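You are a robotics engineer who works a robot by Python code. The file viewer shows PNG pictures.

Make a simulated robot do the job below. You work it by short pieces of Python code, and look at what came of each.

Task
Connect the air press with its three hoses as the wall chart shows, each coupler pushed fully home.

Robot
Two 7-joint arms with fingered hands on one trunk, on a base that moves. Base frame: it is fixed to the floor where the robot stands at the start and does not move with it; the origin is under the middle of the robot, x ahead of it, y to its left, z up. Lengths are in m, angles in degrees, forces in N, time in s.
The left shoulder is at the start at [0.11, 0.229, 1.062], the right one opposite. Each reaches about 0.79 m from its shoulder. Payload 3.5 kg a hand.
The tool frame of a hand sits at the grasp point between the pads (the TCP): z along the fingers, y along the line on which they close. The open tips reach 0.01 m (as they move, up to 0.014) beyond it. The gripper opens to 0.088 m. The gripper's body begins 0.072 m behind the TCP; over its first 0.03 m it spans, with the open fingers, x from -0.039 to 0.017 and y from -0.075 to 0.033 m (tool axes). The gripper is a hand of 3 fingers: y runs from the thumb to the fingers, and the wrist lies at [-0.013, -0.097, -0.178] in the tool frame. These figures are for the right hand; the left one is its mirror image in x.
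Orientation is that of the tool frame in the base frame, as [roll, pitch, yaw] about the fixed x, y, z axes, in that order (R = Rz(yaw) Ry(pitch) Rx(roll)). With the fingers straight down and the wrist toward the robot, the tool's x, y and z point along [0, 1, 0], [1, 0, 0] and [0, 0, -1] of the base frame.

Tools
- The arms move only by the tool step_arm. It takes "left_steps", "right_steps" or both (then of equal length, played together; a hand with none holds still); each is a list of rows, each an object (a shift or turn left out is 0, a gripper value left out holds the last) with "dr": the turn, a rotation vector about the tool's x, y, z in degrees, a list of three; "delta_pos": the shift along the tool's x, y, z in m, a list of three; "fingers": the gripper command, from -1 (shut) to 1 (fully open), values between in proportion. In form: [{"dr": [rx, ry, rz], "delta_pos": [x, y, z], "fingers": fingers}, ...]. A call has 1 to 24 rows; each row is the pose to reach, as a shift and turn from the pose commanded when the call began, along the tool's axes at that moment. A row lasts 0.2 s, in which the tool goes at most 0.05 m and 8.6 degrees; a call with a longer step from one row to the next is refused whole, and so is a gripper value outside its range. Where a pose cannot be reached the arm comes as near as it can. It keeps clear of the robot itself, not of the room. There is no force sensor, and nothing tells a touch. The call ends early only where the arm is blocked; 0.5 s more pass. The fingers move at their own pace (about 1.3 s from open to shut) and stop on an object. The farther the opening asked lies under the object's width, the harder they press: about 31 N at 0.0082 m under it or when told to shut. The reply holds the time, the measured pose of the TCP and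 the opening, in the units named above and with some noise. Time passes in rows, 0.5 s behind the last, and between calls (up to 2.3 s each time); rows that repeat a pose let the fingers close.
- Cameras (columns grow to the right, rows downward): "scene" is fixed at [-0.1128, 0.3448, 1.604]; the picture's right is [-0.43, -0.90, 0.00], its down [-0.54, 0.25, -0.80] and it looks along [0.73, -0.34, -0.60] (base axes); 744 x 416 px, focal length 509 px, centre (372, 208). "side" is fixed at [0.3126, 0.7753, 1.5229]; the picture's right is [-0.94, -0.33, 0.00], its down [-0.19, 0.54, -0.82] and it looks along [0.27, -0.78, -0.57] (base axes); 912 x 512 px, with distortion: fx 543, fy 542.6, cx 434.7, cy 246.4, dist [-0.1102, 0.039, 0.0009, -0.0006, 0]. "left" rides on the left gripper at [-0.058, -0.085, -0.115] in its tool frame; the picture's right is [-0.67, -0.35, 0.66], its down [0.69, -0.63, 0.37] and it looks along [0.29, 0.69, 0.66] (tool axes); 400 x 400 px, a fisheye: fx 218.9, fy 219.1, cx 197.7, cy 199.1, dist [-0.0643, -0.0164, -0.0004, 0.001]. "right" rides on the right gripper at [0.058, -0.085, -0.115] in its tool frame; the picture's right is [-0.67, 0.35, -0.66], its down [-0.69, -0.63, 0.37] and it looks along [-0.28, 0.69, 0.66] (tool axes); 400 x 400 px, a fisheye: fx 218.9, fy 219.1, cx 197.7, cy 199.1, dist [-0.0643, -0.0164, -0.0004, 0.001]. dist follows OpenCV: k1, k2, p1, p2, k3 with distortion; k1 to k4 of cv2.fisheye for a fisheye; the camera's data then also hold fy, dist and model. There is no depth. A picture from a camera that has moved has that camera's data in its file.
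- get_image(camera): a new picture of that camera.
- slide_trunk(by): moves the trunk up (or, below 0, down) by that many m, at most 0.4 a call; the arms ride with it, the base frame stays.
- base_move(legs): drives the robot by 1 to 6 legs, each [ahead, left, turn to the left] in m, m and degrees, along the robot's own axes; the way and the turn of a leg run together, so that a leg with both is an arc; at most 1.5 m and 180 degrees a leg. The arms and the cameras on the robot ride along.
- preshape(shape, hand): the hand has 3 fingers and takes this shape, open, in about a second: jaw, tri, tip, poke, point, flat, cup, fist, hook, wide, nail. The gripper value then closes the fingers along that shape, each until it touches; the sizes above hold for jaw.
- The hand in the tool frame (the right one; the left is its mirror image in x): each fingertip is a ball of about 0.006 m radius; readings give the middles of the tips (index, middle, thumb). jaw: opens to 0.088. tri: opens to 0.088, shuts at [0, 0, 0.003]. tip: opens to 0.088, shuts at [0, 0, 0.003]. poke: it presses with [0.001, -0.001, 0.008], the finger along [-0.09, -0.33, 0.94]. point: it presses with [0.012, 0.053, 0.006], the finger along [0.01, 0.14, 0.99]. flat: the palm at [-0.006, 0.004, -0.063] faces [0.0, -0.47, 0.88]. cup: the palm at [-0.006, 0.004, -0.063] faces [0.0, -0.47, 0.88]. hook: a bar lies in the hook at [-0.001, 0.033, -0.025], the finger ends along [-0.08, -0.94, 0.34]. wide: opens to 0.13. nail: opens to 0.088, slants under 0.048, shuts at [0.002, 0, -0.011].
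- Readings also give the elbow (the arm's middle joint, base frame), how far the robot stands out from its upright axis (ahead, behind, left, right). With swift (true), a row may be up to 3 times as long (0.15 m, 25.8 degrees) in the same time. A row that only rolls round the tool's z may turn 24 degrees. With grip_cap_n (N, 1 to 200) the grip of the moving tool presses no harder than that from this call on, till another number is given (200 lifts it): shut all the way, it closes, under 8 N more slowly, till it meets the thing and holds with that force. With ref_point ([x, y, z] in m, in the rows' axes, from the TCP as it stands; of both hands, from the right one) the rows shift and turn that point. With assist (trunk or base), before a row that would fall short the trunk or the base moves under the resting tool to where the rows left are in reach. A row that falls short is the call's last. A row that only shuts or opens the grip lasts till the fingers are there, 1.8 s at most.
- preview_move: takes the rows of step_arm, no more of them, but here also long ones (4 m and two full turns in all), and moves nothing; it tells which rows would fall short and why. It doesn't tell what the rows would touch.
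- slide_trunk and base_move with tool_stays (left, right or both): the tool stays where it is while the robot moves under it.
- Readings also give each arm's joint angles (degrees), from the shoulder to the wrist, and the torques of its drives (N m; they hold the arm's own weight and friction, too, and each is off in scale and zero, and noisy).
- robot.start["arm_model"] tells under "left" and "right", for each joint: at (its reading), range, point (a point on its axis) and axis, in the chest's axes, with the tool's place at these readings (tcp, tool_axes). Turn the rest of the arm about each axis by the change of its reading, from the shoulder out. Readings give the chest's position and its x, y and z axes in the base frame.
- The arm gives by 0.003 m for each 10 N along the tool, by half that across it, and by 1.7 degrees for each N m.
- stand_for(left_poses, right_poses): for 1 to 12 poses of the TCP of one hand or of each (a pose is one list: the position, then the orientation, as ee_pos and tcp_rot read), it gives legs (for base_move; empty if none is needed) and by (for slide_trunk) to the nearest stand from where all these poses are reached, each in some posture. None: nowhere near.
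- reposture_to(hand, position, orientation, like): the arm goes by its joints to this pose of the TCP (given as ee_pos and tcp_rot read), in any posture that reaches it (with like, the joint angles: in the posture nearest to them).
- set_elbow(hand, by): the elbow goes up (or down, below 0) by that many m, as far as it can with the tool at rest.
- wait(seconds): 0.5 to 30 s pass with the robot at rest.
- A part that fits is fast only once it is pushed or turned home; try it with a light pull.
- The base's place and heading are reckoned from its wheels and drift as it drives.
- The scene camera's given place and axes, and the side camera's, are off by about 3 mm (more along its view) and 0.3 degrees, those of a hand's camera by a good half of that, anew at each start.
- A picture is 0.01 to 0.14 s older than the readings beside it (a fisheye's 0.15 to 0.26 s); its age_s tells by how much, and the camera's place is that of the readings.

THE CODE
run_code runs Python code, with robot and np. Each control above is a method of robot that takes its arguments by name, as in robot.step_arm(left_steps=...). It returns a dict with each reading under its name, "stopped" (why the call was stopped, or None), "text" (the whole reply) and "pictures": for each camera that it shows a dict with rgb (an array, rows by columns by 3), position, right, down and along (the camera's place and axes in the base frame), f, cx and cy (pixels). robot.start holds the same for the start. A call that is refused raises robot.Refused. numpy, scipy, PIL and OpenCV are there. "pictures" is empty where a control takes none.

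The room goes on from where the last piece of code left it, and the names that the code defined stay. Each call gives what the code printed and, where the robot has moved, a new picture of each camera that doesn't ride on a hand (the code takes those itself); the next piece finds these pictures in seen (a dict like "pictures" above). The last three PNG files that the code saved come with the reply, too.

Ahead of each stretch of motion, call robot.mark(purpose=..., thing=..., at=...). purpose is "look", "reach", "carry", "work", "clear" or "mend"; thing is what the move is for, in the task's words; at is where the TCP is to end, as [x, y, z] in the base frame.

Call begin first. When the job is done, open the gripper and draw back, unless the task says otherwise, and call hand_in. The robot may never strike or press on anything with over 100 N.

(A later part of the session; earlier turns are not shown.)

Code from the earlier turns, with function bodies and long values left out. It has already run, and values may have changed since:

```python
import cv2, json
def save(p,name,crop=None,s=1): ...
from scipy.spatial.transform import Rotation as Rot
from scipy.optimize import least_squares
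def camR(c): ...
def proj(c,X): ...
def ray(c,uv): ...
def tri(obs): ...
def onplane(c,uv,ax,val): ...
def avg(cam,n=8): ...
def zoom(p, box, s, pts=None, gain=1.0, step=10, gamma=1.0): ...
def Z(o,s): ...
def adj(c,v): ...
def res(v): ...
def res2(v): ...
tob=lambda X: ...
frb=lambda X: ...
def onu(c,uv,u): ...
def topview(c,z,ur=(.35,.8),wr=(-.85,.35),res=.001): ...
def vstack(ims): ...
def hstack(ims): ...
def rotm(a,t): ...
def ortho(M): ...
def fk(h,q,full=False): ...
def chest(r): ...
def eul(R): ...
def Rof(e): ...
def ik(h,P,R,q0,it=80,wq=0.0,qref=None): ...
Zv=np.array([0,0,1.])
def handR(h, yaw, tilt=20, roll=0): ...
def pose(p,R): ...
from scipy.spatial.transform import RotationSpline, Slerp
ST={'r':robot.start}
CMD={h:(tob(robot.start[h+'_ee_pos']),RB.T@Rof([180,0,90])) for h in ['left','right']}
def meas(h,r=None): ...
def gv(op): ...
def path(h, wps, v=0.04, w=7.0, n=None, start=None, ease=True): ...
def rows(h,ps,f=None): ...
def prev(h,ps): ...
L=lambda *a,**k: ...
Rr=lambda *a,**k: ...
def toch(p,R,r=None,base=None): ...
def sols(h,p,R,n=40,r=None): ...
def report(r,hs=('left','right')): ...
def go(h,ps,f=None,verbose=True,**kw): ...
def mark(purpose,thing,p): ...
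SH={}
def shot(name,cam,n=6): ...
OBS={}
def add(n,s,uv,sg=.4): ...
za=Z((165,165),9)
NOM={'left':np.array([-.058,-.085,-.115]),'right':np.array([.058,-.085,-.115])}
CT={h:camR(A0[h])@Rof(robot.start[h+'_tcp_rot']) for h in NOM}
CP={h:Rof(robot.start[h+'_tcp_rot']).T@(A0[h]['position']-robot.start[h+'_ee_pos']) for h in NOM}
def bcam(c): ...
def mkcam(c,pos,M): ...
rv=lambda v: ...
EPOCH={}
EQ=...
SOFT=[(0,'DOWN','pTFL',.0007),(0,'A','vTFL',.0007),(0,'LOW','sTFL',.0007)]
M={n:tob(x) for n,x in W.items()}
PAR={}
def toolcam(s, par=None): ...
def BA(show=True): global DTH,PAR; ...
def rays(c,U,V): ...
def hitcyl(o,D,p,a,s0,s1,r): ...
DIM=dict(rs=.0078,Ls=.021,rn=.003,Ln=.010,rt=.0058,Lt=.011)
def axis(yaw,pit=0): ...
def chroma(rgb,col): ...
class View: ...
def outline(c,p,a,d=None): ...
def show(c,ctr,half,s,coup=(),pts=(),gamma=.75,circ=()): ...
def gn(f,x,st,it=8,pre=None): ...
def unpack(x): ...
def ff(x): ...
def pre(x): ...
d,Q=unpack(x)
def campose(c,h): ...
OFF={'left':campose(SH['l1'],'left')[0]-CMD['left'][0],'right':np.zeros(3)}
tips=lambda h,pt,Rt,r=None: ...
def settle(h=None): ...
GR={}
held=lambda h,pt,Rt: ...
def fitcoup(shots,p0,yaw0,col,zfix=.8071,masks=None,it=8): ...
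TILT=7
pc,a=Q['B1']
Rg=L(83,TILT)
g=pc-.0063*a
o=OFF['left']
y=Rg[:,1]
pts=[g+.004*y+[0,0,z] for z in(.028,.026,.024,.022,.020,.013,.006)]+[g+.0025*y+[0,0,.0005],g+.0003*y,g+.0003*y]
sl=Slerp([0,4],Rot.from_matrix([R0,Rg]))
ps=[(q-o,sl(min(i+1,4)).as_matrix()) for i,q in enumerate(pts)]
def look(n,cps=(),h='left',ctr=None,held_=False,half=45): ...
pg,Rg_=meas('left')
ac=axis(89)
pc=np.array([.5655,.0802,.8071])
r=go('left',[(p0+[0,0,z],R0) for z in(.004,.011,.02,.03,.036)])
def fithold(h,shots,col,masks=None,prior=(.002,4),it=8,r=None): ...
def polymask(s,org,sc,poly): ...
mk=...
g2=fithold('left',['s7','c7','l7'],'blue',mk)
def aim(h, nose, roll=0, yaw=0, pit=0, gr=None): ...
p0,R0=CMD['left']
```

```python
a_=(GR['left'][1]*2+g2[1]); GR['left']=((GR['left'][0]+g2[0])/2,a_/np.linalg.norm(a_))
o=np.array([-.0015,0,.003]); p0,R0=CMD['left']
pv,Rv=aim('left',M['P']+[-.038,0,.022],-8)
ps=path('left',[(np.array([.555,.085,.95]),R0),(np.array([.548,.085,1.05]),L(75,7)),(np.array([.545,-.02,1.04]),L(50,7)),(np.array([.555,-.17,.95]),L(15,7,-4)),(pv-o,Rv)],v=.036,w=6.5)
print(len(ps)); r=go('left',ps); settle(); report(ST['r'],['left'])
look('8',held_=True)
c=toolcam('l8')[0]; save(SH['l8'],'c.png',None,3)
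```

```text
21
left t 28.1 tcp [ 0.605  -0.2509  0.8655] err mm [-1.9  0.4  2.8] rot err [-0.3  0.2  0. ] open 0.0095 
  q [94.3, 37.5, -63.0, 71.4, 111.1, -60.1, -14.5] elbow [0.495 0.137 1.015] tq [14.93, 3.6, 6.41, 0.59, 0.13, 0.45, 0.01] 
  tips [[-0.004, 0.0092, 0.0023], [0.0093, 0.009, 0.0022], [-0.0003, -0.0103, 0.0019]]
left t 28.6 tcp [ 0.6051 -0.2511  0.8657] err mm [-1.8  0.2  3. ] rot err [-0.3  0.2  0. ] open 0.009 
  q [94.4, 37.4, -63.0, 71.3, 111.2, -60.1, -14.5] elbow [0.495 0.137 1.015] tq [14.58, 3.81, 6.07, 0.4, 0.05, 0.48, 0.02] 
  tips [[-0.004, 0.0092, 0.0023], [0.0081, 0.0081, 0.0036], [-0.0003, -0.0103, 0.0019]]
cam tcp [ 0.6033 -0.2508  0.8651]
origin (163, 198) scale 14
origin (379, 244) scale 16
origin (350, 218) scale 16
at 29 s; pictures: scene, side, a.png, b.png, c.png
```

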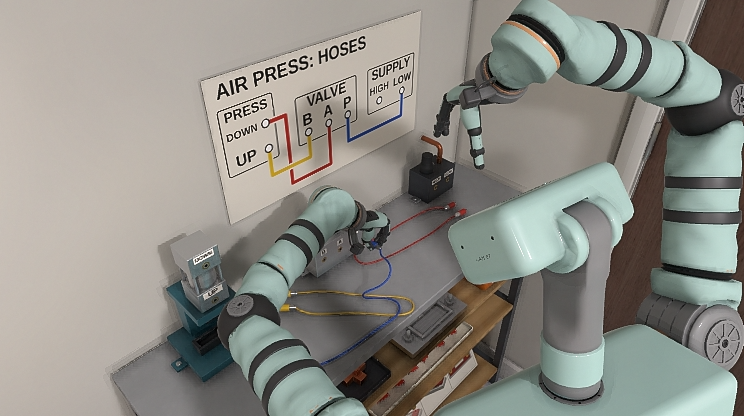

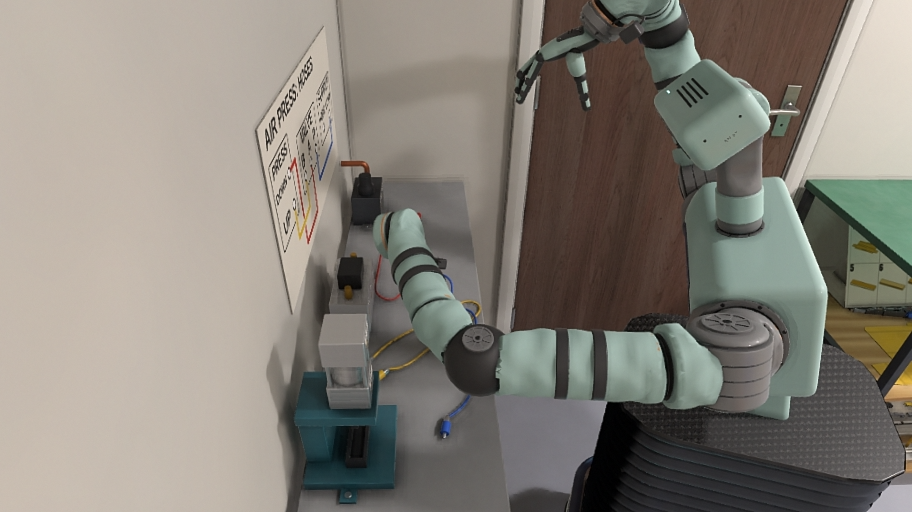

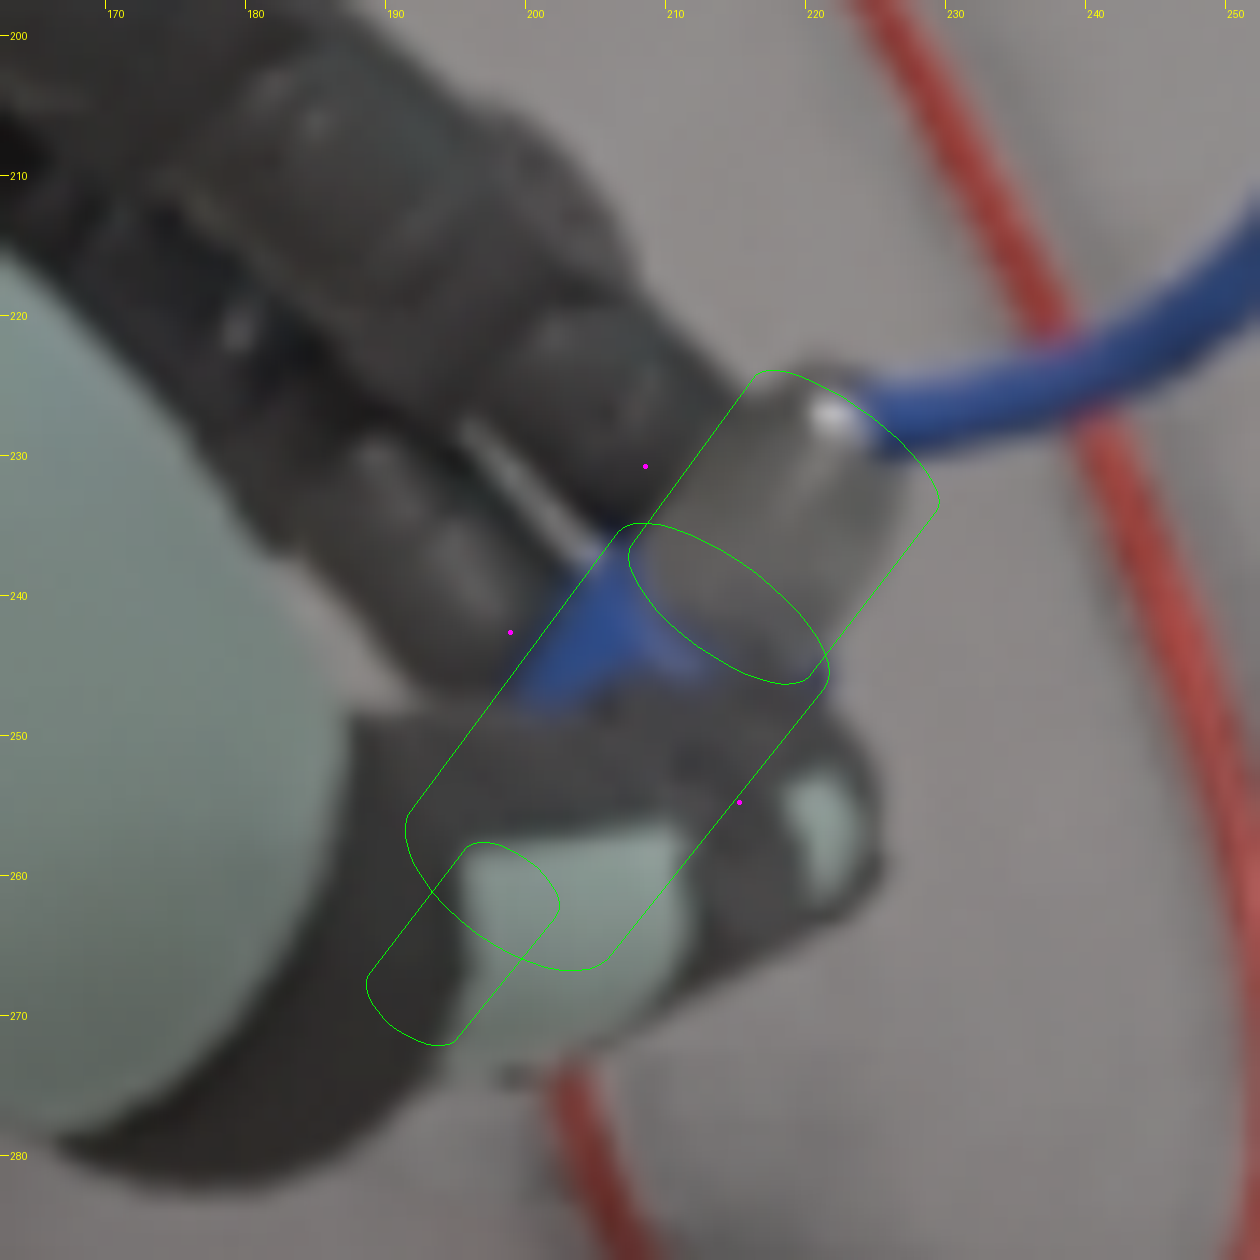

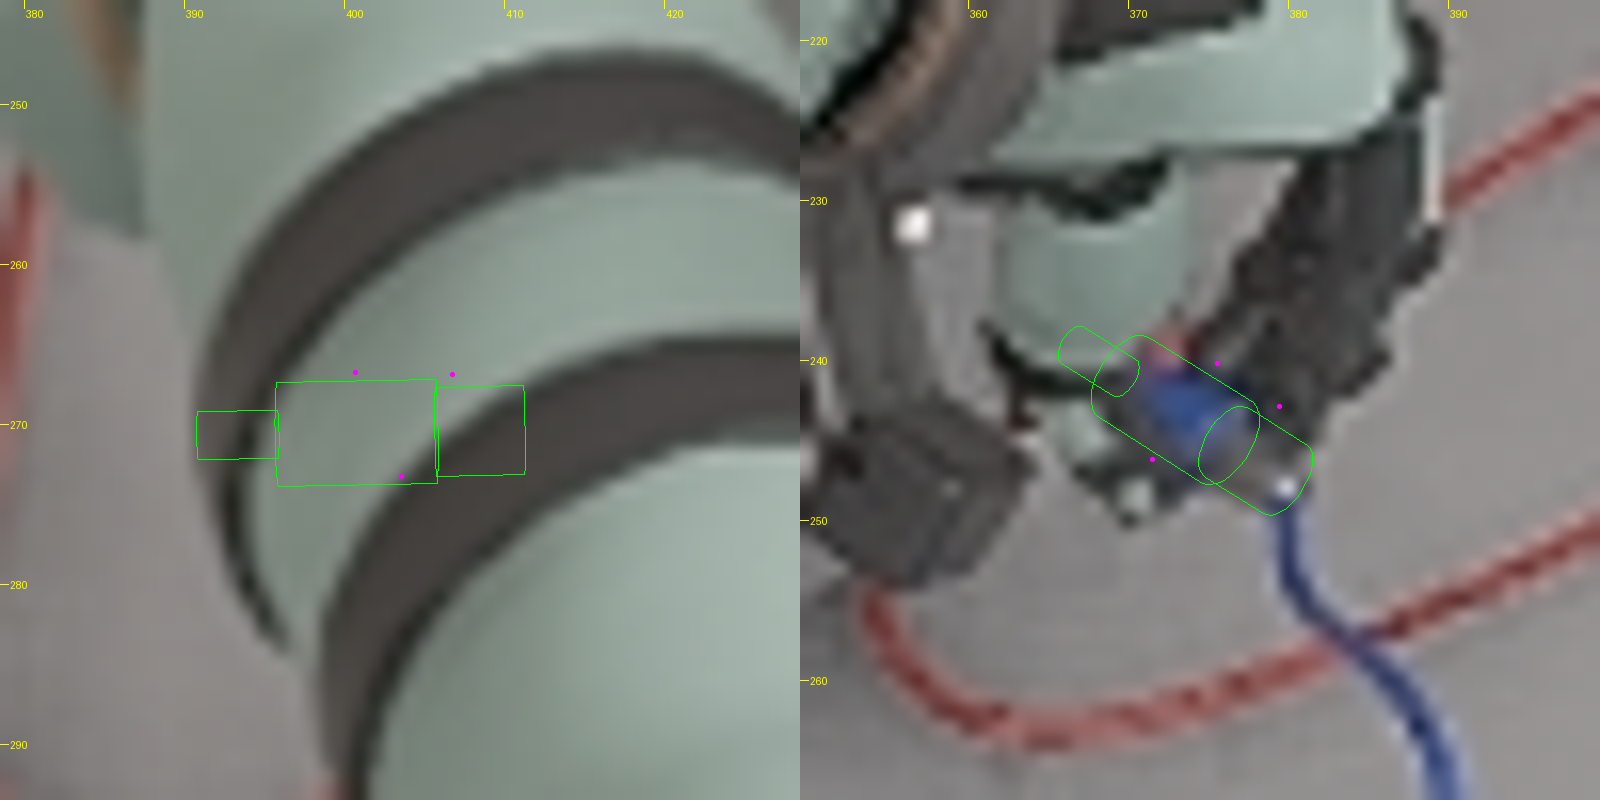

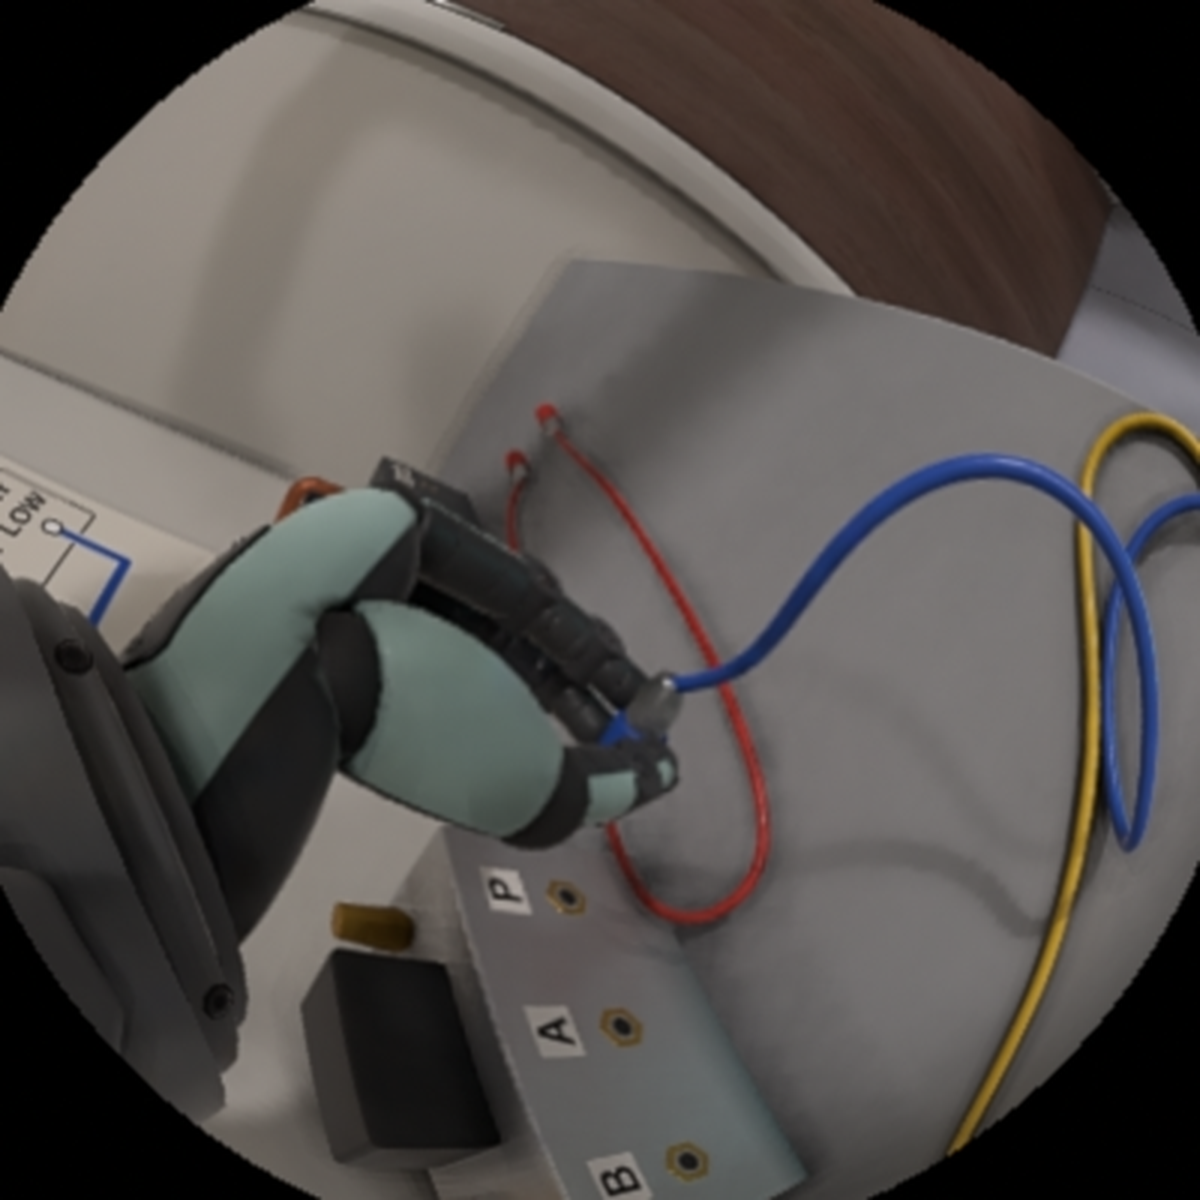

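```python
c=toolcam('l8')[0]
hstack([show(c,M[k],14,20,circ=[(M[k],.003),(M[k],.007)],gamma=.7) for k in('P','A','B')]).save('a.png')
zoom(SH['l8'],(90,260,290,400),8,proj(c,np.array([M[k] for k in('vTFL','vBFL','brR')]))-.5,gamma=.7).save('b.png')
shot('r8','right')
hstack([zoom(SH[s],(195,215,237,257),14,gamma=.6) for s in('l6','l7','l8')]).save('c.png')
```

```text
origin (174, 286) scale 20
origin (192, 330) scale 20
origin (214, 373) scale 20
at 29 s; pictures: a.png, b.png, c.png
```

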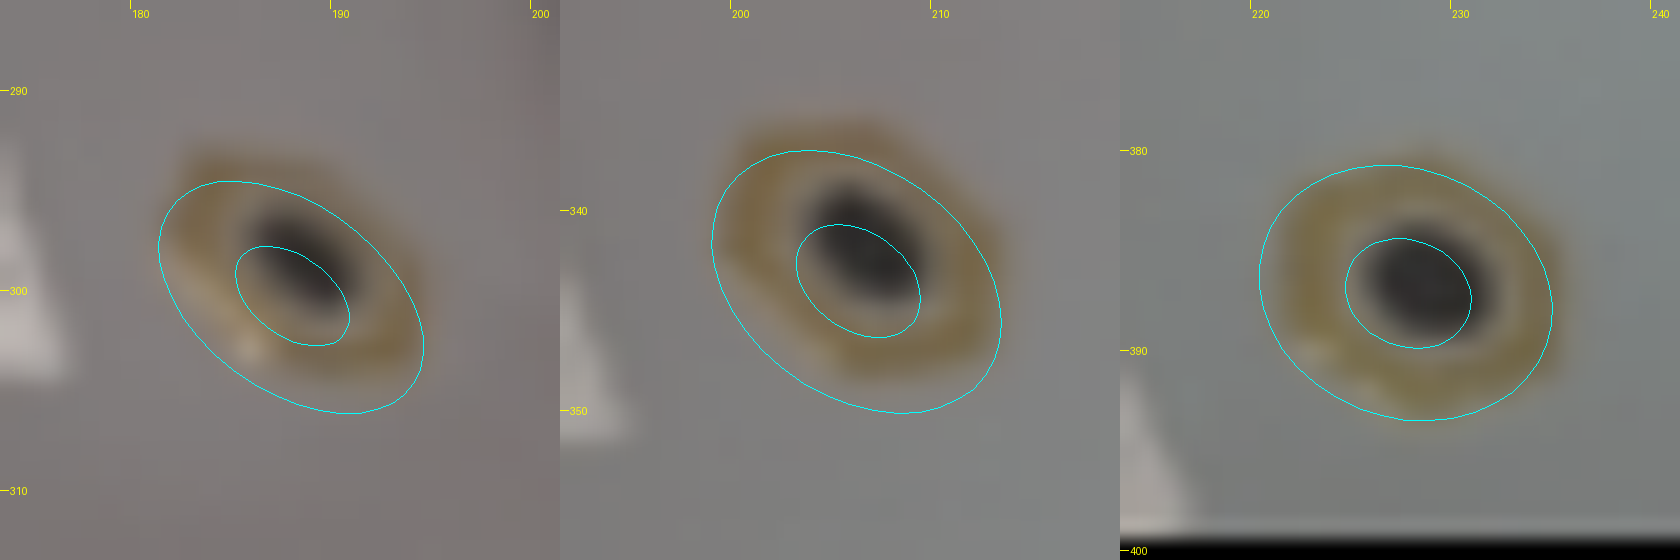

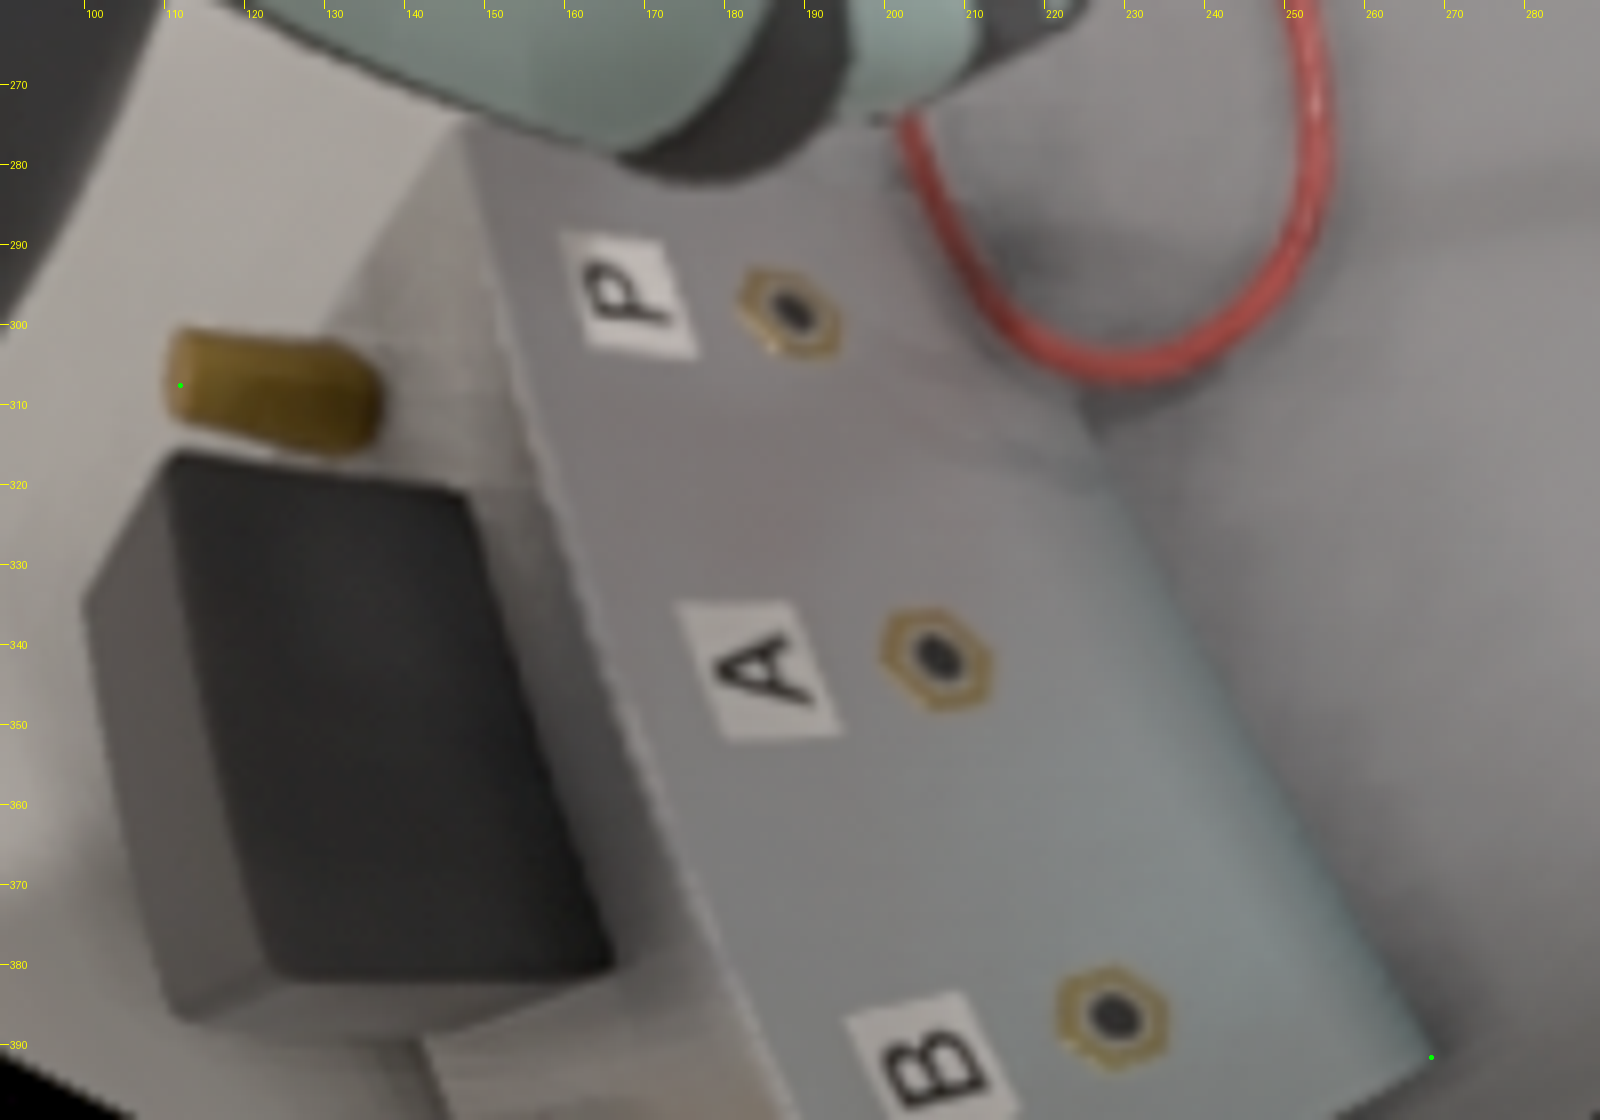

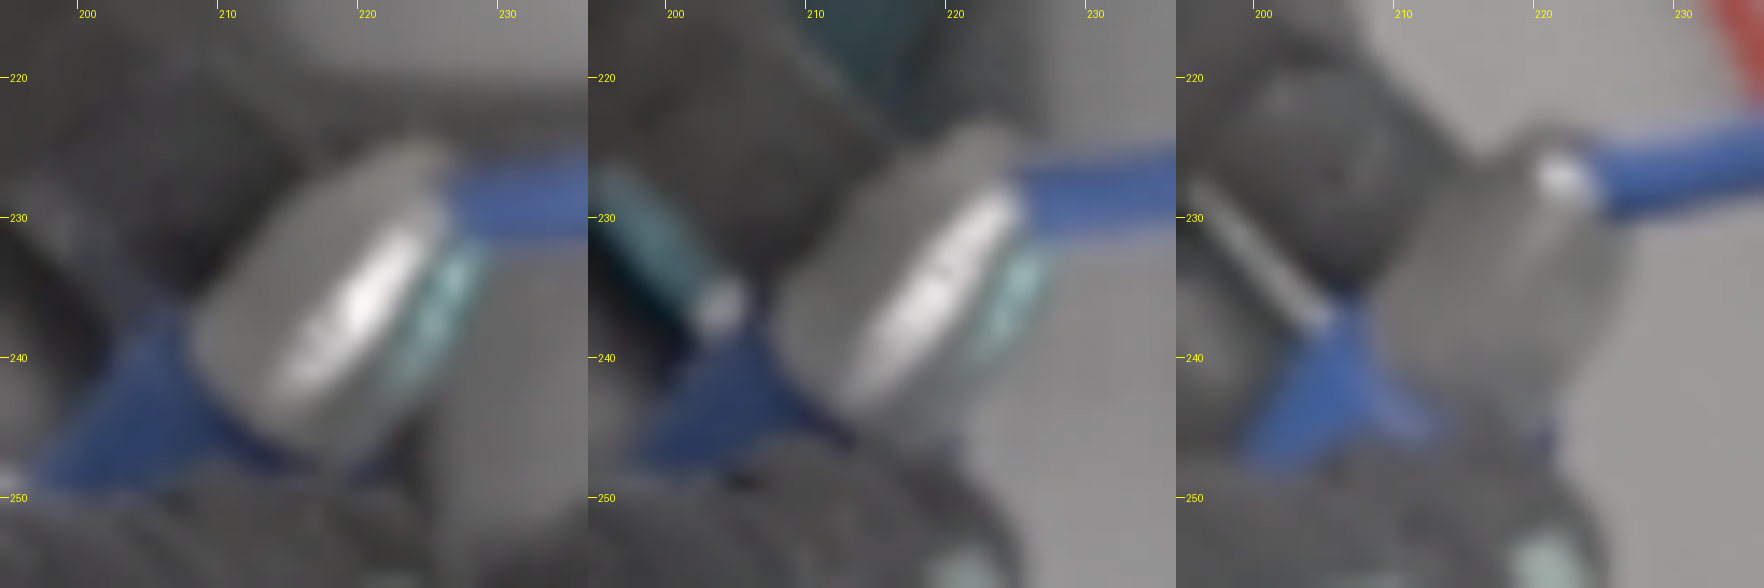

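```python
def toolcam(s,par=None):
    par=par or PAR; c=SH[s]; g=lambda k:par.get(k,np.zeros(6))
    if c['cam'] in('scene','side'):
        b=bcam(c); v=g(c['cam']); return mkcam(c,b['position']+v[:3],camR(b)@rv(v[3:]).T),None
    h=c['cam']
    if 'pose' not in c:
        pt,Rt=meas(h,c['r']); R2=camR(bcam(c)).T@CT[h]; c['pose']=(pt,rv(.5*Rot.from_matrix(R2@Rt.T).as_rotvec())@Rt)
    pt,Rt=c['pose']; v=g('shot'+s); pt=pt+v[:3]; Rt=rv(v[3:])@Rt
    e=EPOCH.get(s,0)
    if e: v=g('ep%d'%e); pt=rv(v[3:])@pt+v[:3]; Rt=rv(v[3:])@Rt
    v=g(h); return mkcam(c,pt+Rt@(CP[h]+v[:3]),CT[h]@rv(v[3:]).T@Rt.T),(pt,Rt)
def dark(s,uv,rad):
    # centroid of a port's dark hole
    im=SH[s]['rgb'].astype(float).mean(2); u,v=uv
    for _ in range(4):
        Y,X=np.mgrid[int(v)-rad-2:int(v)+rad+3,int(u)-rad-2:int(u)+rad+3]; ok=(Y>=0)&(Y<im.shape[0])&(X>=0)&(X<im.shape[1]); Y,X=Y[ok],X[ok]
        k=np.hypot(X+.5-u,Y+.5-v)<=rad; I=im[Y,X]; lo=I[k].min(); hi=np.percentile(I[k],80)
        w=np.clip((lo+.65*(hi-lo))-I,0,None)*k; u,v=(w*(X+.5)).sum()/w.sum(),(w*(Y+.5)).sum()/w.sum()
    return np.array([u,v])
for s,k,uv,rad in [('l8','P',(188.7,298.6),5),('l8','A',(206.7,341.8),5),('l8','B',(229,386.6),5),('l5','UP',(57.3,167.3),5),('l5','B',(306.3,33.7),3),('l5','A',(322.3,22.3),2),('l4','UP',(223.6,229.5),3),('l1','B',(303.4,28.8),3)]:
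    q=dark(s,uv,rad); print(s,k,q); add(k,s,q,.2 if s=='l8' or k=='UP' else .35)
z8=Z((90,260),8); add('vBFL','l8',z8(1436,1062),.7); add('brR','l8',z8(182,375),.8)
z5=Z((142,175),9); add('pbbFR','l5',z5(840,172),.5); add('pbFR','l5',z5(750,112),.6)
z2=Z((160,185),10); add('pbbFR','l2b',z2(820,72),.5); add('pbFR','l2b',z2(672,35),.6)
TIPS=[('l2b','left',0,z2(468,378),1.2),('l2b','left',1,z2(345,495),1.2),('l5','left',0,z5(452,425),1.2),('l5','left',2,z5(582,742),1.2),('l1','left',0,za(368,515),1.2),('l1','left',1,za(262,607),1.2)]
import inspect
SIG={'shotl1':(.003,.3)}
def BA(show=True,watch=('A','B','P','LOW','UP','DOWN','vBFL','pbFR')):
    global PAR,DTH
    lm=list(OBS); shots=sorted({s for d in OBS.values() for s in d}|{t[0] for t in TIPS})
    keys={'scene':(.003,.3),'side':(.003,.3),'left':(.002,.2),'right':(.002,.2)}
    for s in shots:
        if SH[s]['cam'] in NOM: keys['shot'+s]=SIG.get('shot'+s,(.0003,.07))
        if EPOCH.get(s,0): keys['ep%d'%EPOCH[s]]=(np.array([.02,.02,.0005]),np.array([.05,.05,2]))
    ks=list(keys); nk=6*len(ks); li={n:i for i,n in enumerate(lm)}
    by={s:([li[n] for n in lm if s in OBS[n]],np.array([OBS[n][s][0] for n in lm if s in OBS[n]]),np.array([OBS[n][s][1] for n in lm if s in OBS[n]])) for s in shots}
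    cache={}
    def tc(s,par):
        key=(s,)+tuple(par[k].tobytes() for k in(SH[s]['cam'],'shot'+s,'ep%d'%EPOCH.get(s,0)) if k in par)
        if key not in cache: cache[key]=toolcam(s,par)
        return cache[key]
    def f(v):
        par={k:v[6*i:6*i+6] for i,k in enumerate(ks)}; X=v[nk:-1].reshape(-1,3); r=[]
        C={s:tc(s,par) for s in shots}
        for s,(ii,uv,sg) in by.items():
            if len(ii): r.append(((proj(C[s][0],X[ii])-uv)/sg[:,None]).ravel())
        for s,h,i,uv,sg in TIPS:
            pt,Rt=C[s][1] or meas(h,SH[s]['r']); r.append((proj(C[s][0],pt+Rt@np.array(SH[s]['r'][h+'_fingertips'][i]))[0]-uv)/sg)
        for k in ks: r.append(par[k][:3]/keys[k][0]); r.append(par[k][3:]/np.radians(keys[k][1]))
        Y=X@rv([0,0,v[-1]]); e=[]
        for ax,gs in EQ.items():
            for g in gs:
                g=[n for n in g if n in li]; e+=[(Y[li[n],ax]-Y[li[g[0]],ax])/.0001 for n in g[1:]]
        e+=[(Y[li[a],ax]-Y[li[b],ax])/sg for ax,a,b,sg in SOFT]
        e.append((Y[li['P'],1]+Y[li['B'],1]-2*Y[li['A'],1])/.0001)
        return np.concatenate(r+[e])
    v0=np.r_[np.concatenate([PAR.get(k,np.zeros(6)) for k in ks]),np.ravel([M[n] for n in lm]),0]
    so=least_squares(f,v0,loss='soft_l1',f_scale=2,x_scale=.001,max_nfev=15); v=so.x
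    PAR={**PAR,**{k:v[6*i:6*i+6] for i,k in enumerate(ks)}}; DTH=v[-1]
    for n,x in zip(lm,v[nk:-1].reshape(-1,3)): M[n]=x
    if show:
        print('cost',round(so.cost,1),'dth',np.degrees(DTH).round(2))
        for k in ks: print(k,(PAR[k][:3]*1000).round(1),np.degrees(PAR[k][3:]).round(2))
        for n in lm:
            er={s:(proj(toolcam(s)[0],M[n])[0]-o[0]).round(1).tolist() for s,o in OBS[n].items()}
            bad={s:e for s,e in er.items() if max(map(abs,e))>1.7*OBS[n][s][1]}
            if bad or n in watch: print(n,M[n],bad)
        print('tips',[ (proj(toolcam(s)[0],toolcam(s)[1][0]+toolcam(s)[1][1]@np.array(SH[s]['r'][h+'_fingertips'][i]))[0]-uv).round(1).tolist() for s,h,i,uv,sg in TIPS])
SOFT=[(0,'DOWN','pTFL',.0004),(0,'A','vTFL',.0004),(0,'LOW','sTFL',.0004)]
BA()
im=[zoom(SH[s],(180,205,235,280),11,gamma=.55) for s in('l6','l7','l8')]; hstack(im).save('a.png')
show(toolcam('r8')[0],meas('left')[0],22,22,[held('left',*meas('left'))],gamma=.7).save('b.png')
```

```text
l8 P [189.3668 299.0275]
l8 A [207.4744 342.2537]
l8 B [229.5561 387.1976]
l5 UP [ 57.3123 167.67  ]
l5 B [306.6339  33.8542]
l5 A [322.6384  22.5922]
l4 UP [223.6726 229.6435]
l1 B [303.6236  28.6521]
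cost 38.9 dth 0.06
scene [ 0.3  1.6 -0. ] [0.11 0.08 0.12]
side [ 1.5 -1.2  1.5] [0.06 0.17 0.24]
left [-1.4  3.3  1. ] [-0.01  0.02 -0.07]
right [-0.1 -0.7 -2.4] [-0.02  0.08  0.06]
shot0left [ 0.1 -0.1 -0. ] [-0.02 -0.04 -0.02]
shot0right [-0.  0.  0.] [ 0.01 -0.   -0.01]
shotl1 [ 0.2 -0.3  1.3] [0.03 0.05 0.03]
shotl2b [ 0.1 -0.   0.1] [-0. -0.  0.]
shotl4 [-0.3  0.3 -0.1] [0.02 0.05 0.04]
shotl5 [ 0.2 -0.1  0.1] [0.   0.01 0.  ]
shotl8 [-0.  -0.1 -0.1] [-0.02  0.01  0.  ]
pTBL [0.6968 0.1417 1.053 ] {'0left': [0.9, 0.3]}
DOWN [0.6411 0.1155 1.0247] {}
UP [0.6411 0.1155 0.9431] {}
pbFR [0.6137 0.0463 0.818 ] {}
B [ 0.6701 -0.1559  0.8401] {}
A [ 0.6701 -0.2043  0.8401] {}
P [ 0.6702 -0.2527  0.8401] {}
sTFL [ 0.6706 -0.5193  0.8795] {'0scene': [1.2, 1.0]}
vBFL [ 0.67   -0.1328  0.8024] {}
LOW [ 0.6706 -0.5995  0.8401] {}
tips [[0.7, 0.3], [-0.9, 0.6], [-1.4, -2.3], [0.9, 3.3], [0.1, -0.8], [-0.7, -0.9]]
origin (113, 177) scale 22
at 29 s; pictures: a.png, b.png
```

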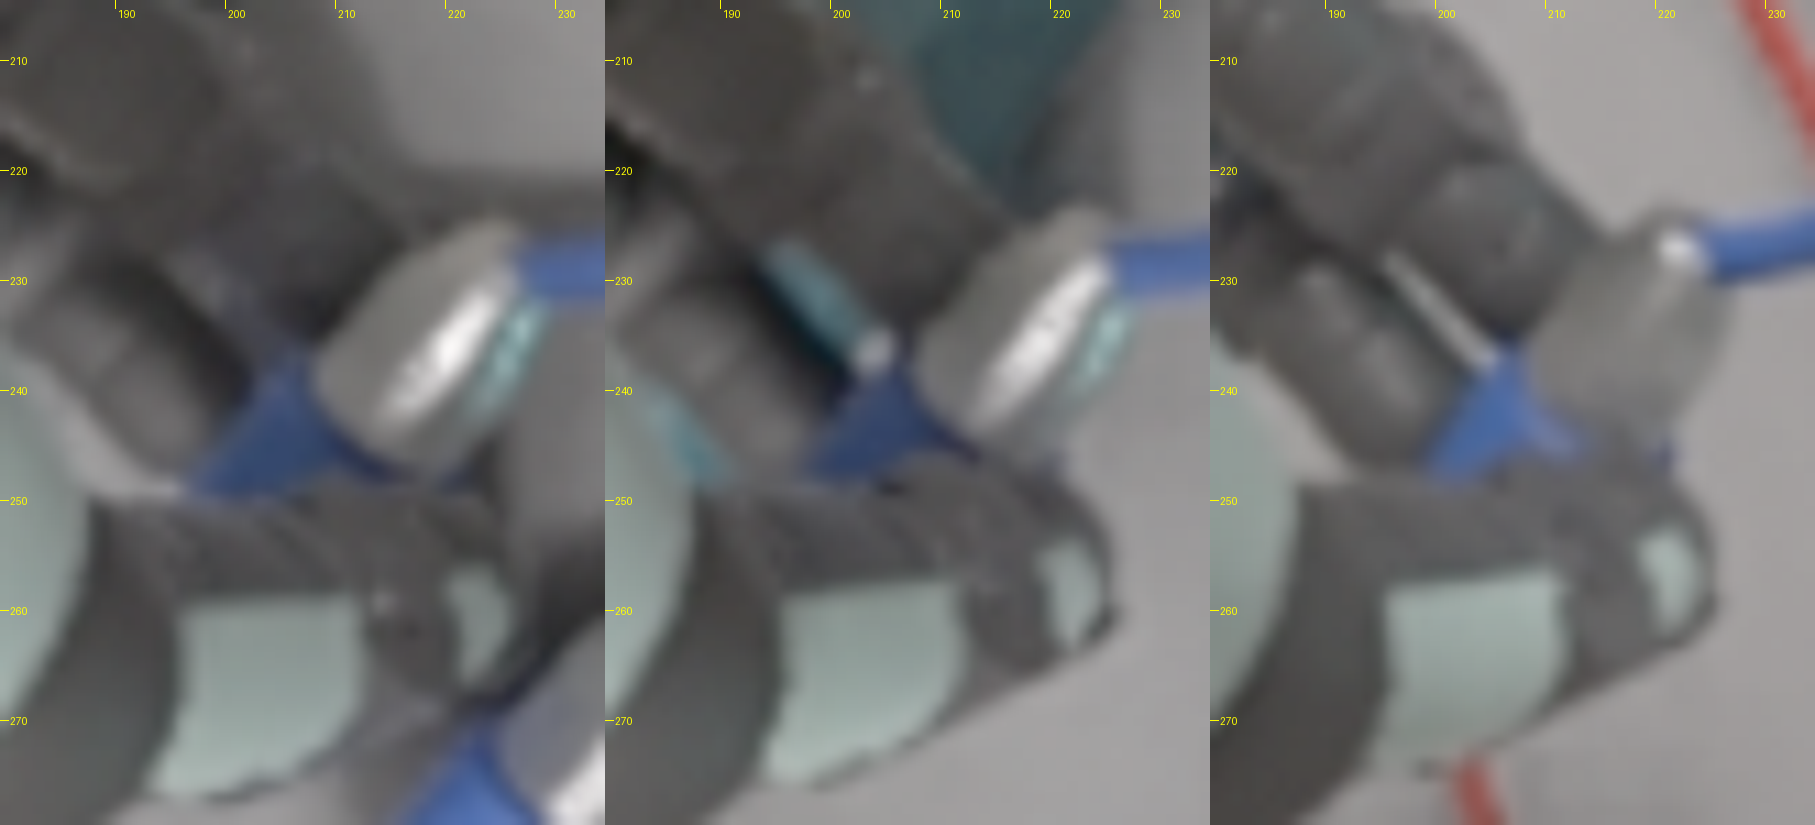

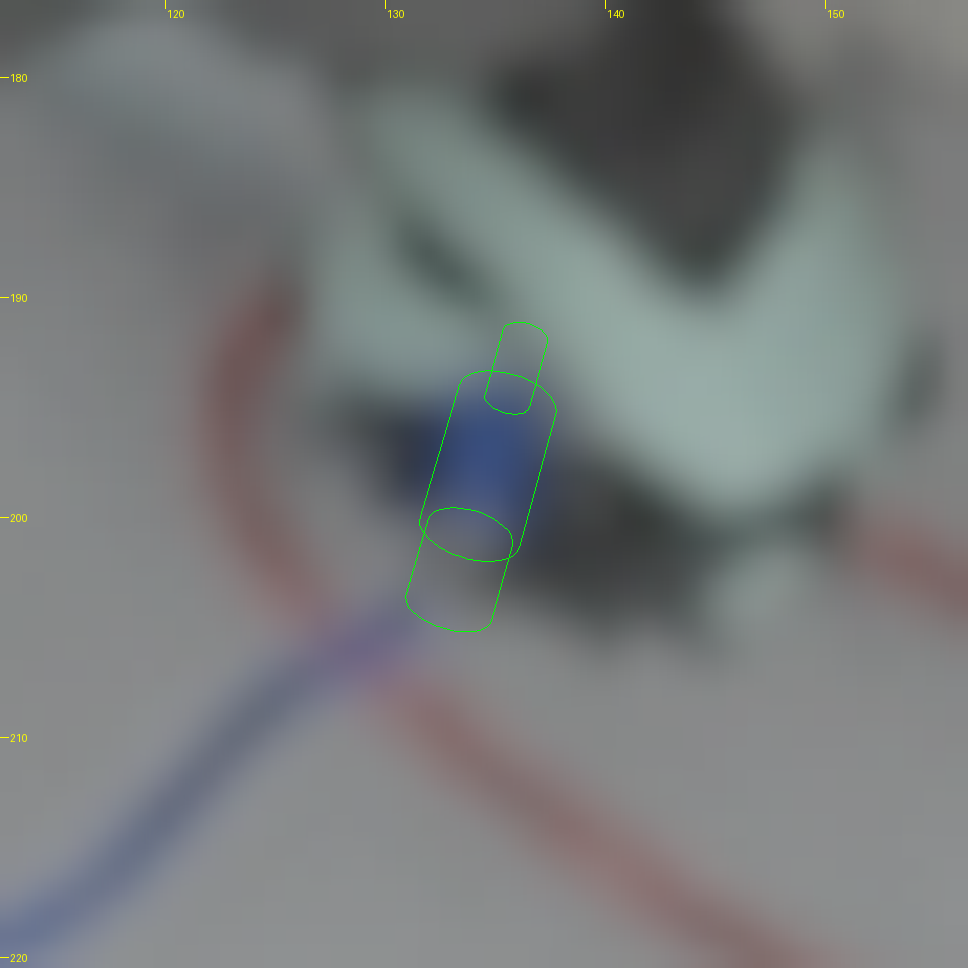

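```python
ini={'B2':(.545,.083,90,'blue',['l2b','0scene','0side','l1']),'Y1':(.675,-.05,47,'yellow',['l2b','l5','0scene','l1']),'Y2':(.647,-.024,47,'yellow',['l2b','l5','0scene','l1'])}
VW={k:[View(toolcam(s)[0],np.array([v[0],v[1],.808]),v[3],rad=.022) for s in v[4]] for k,v in ini.items()}
x,sd=gn(ff,[.0066,.020,.0056,.808]+[y for v in ini.values() for y in v[:3]],[.0002,.0003,.0002,.0002]+[.0002,.0002,1]*3,8,pre); print(x,sd)
d,Q2=unpack(x); DIM.update(d); ZC=x[3]; Q['Y1'],Q['Y2']=Q2['Y1'],Q2['Y2']
hstack([show(toolcam('l2b')[0],Q2['B2'][0],28,14,[Q2['B2']],gamma=.6),show(toolcam('l5')[0],Q2['Y2'][0],24,16,[Q2['Y2'],Q2['Y1']],gamma=.6)]).save('a.png')
t=np.radians(7); y_=np.radians(-6.5)
GR['left']=(np.array([.0066,-.0008,.0033]),np.array([np.cos(t)*np.cos(y_),np.sin(y_),np.sin(t)*np.cos(y_)]))
def hshow(n,h='left',gr=None,half=20,sc=15):
    ims=[]
    for s in n:
        c,t=toolcam(s); pt,Rt=t if SH[s]['cam']==h else meas(h,SH[s]['r']); g_=gr or GR[h]
        hh=half if SH[s]['cam']==h else half*2//3
        ims.append(show(c,pt+Rt@g_[0],hh+8,int(2*half*sc/(2*hh+16)),[(pt+Rt@g_[0],Rt@g_[1])],gamma=.6))
    return hstack(ims)
vstack([hshow(['l6','s6','c6']),hshow(['l7','s7','c7'])]).save('b.png')
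hshow(['l8','c8','r8']).save('c.png')
```

```text
[ 0.0066  0.0202  0.0059  0.8079  0.5454  0.0826 90.5515  0.6755 -0.0502 47.9913  0.6474 -0.0248 47.3229] [0.     0.     0.     0.     0.     0.     0.1128 0.0001 0.     0.2179 0.     0.     0.1583]
origin (222, 263) scale 14
origin (241, 98) scale 16
origin (176, 223) scale 10
origin (405, 404) scale 14
origin (245, 340) scale 14
origin (176, 223) scale 10
origin (404, 391) scale 14
origin (242, 327) scale 14
origin (176, 223) scale 10
origin (352, 222) scale 14
origin (114, 176) scale 14
at 29 s; pictures: a.png, b.png, c.png
```

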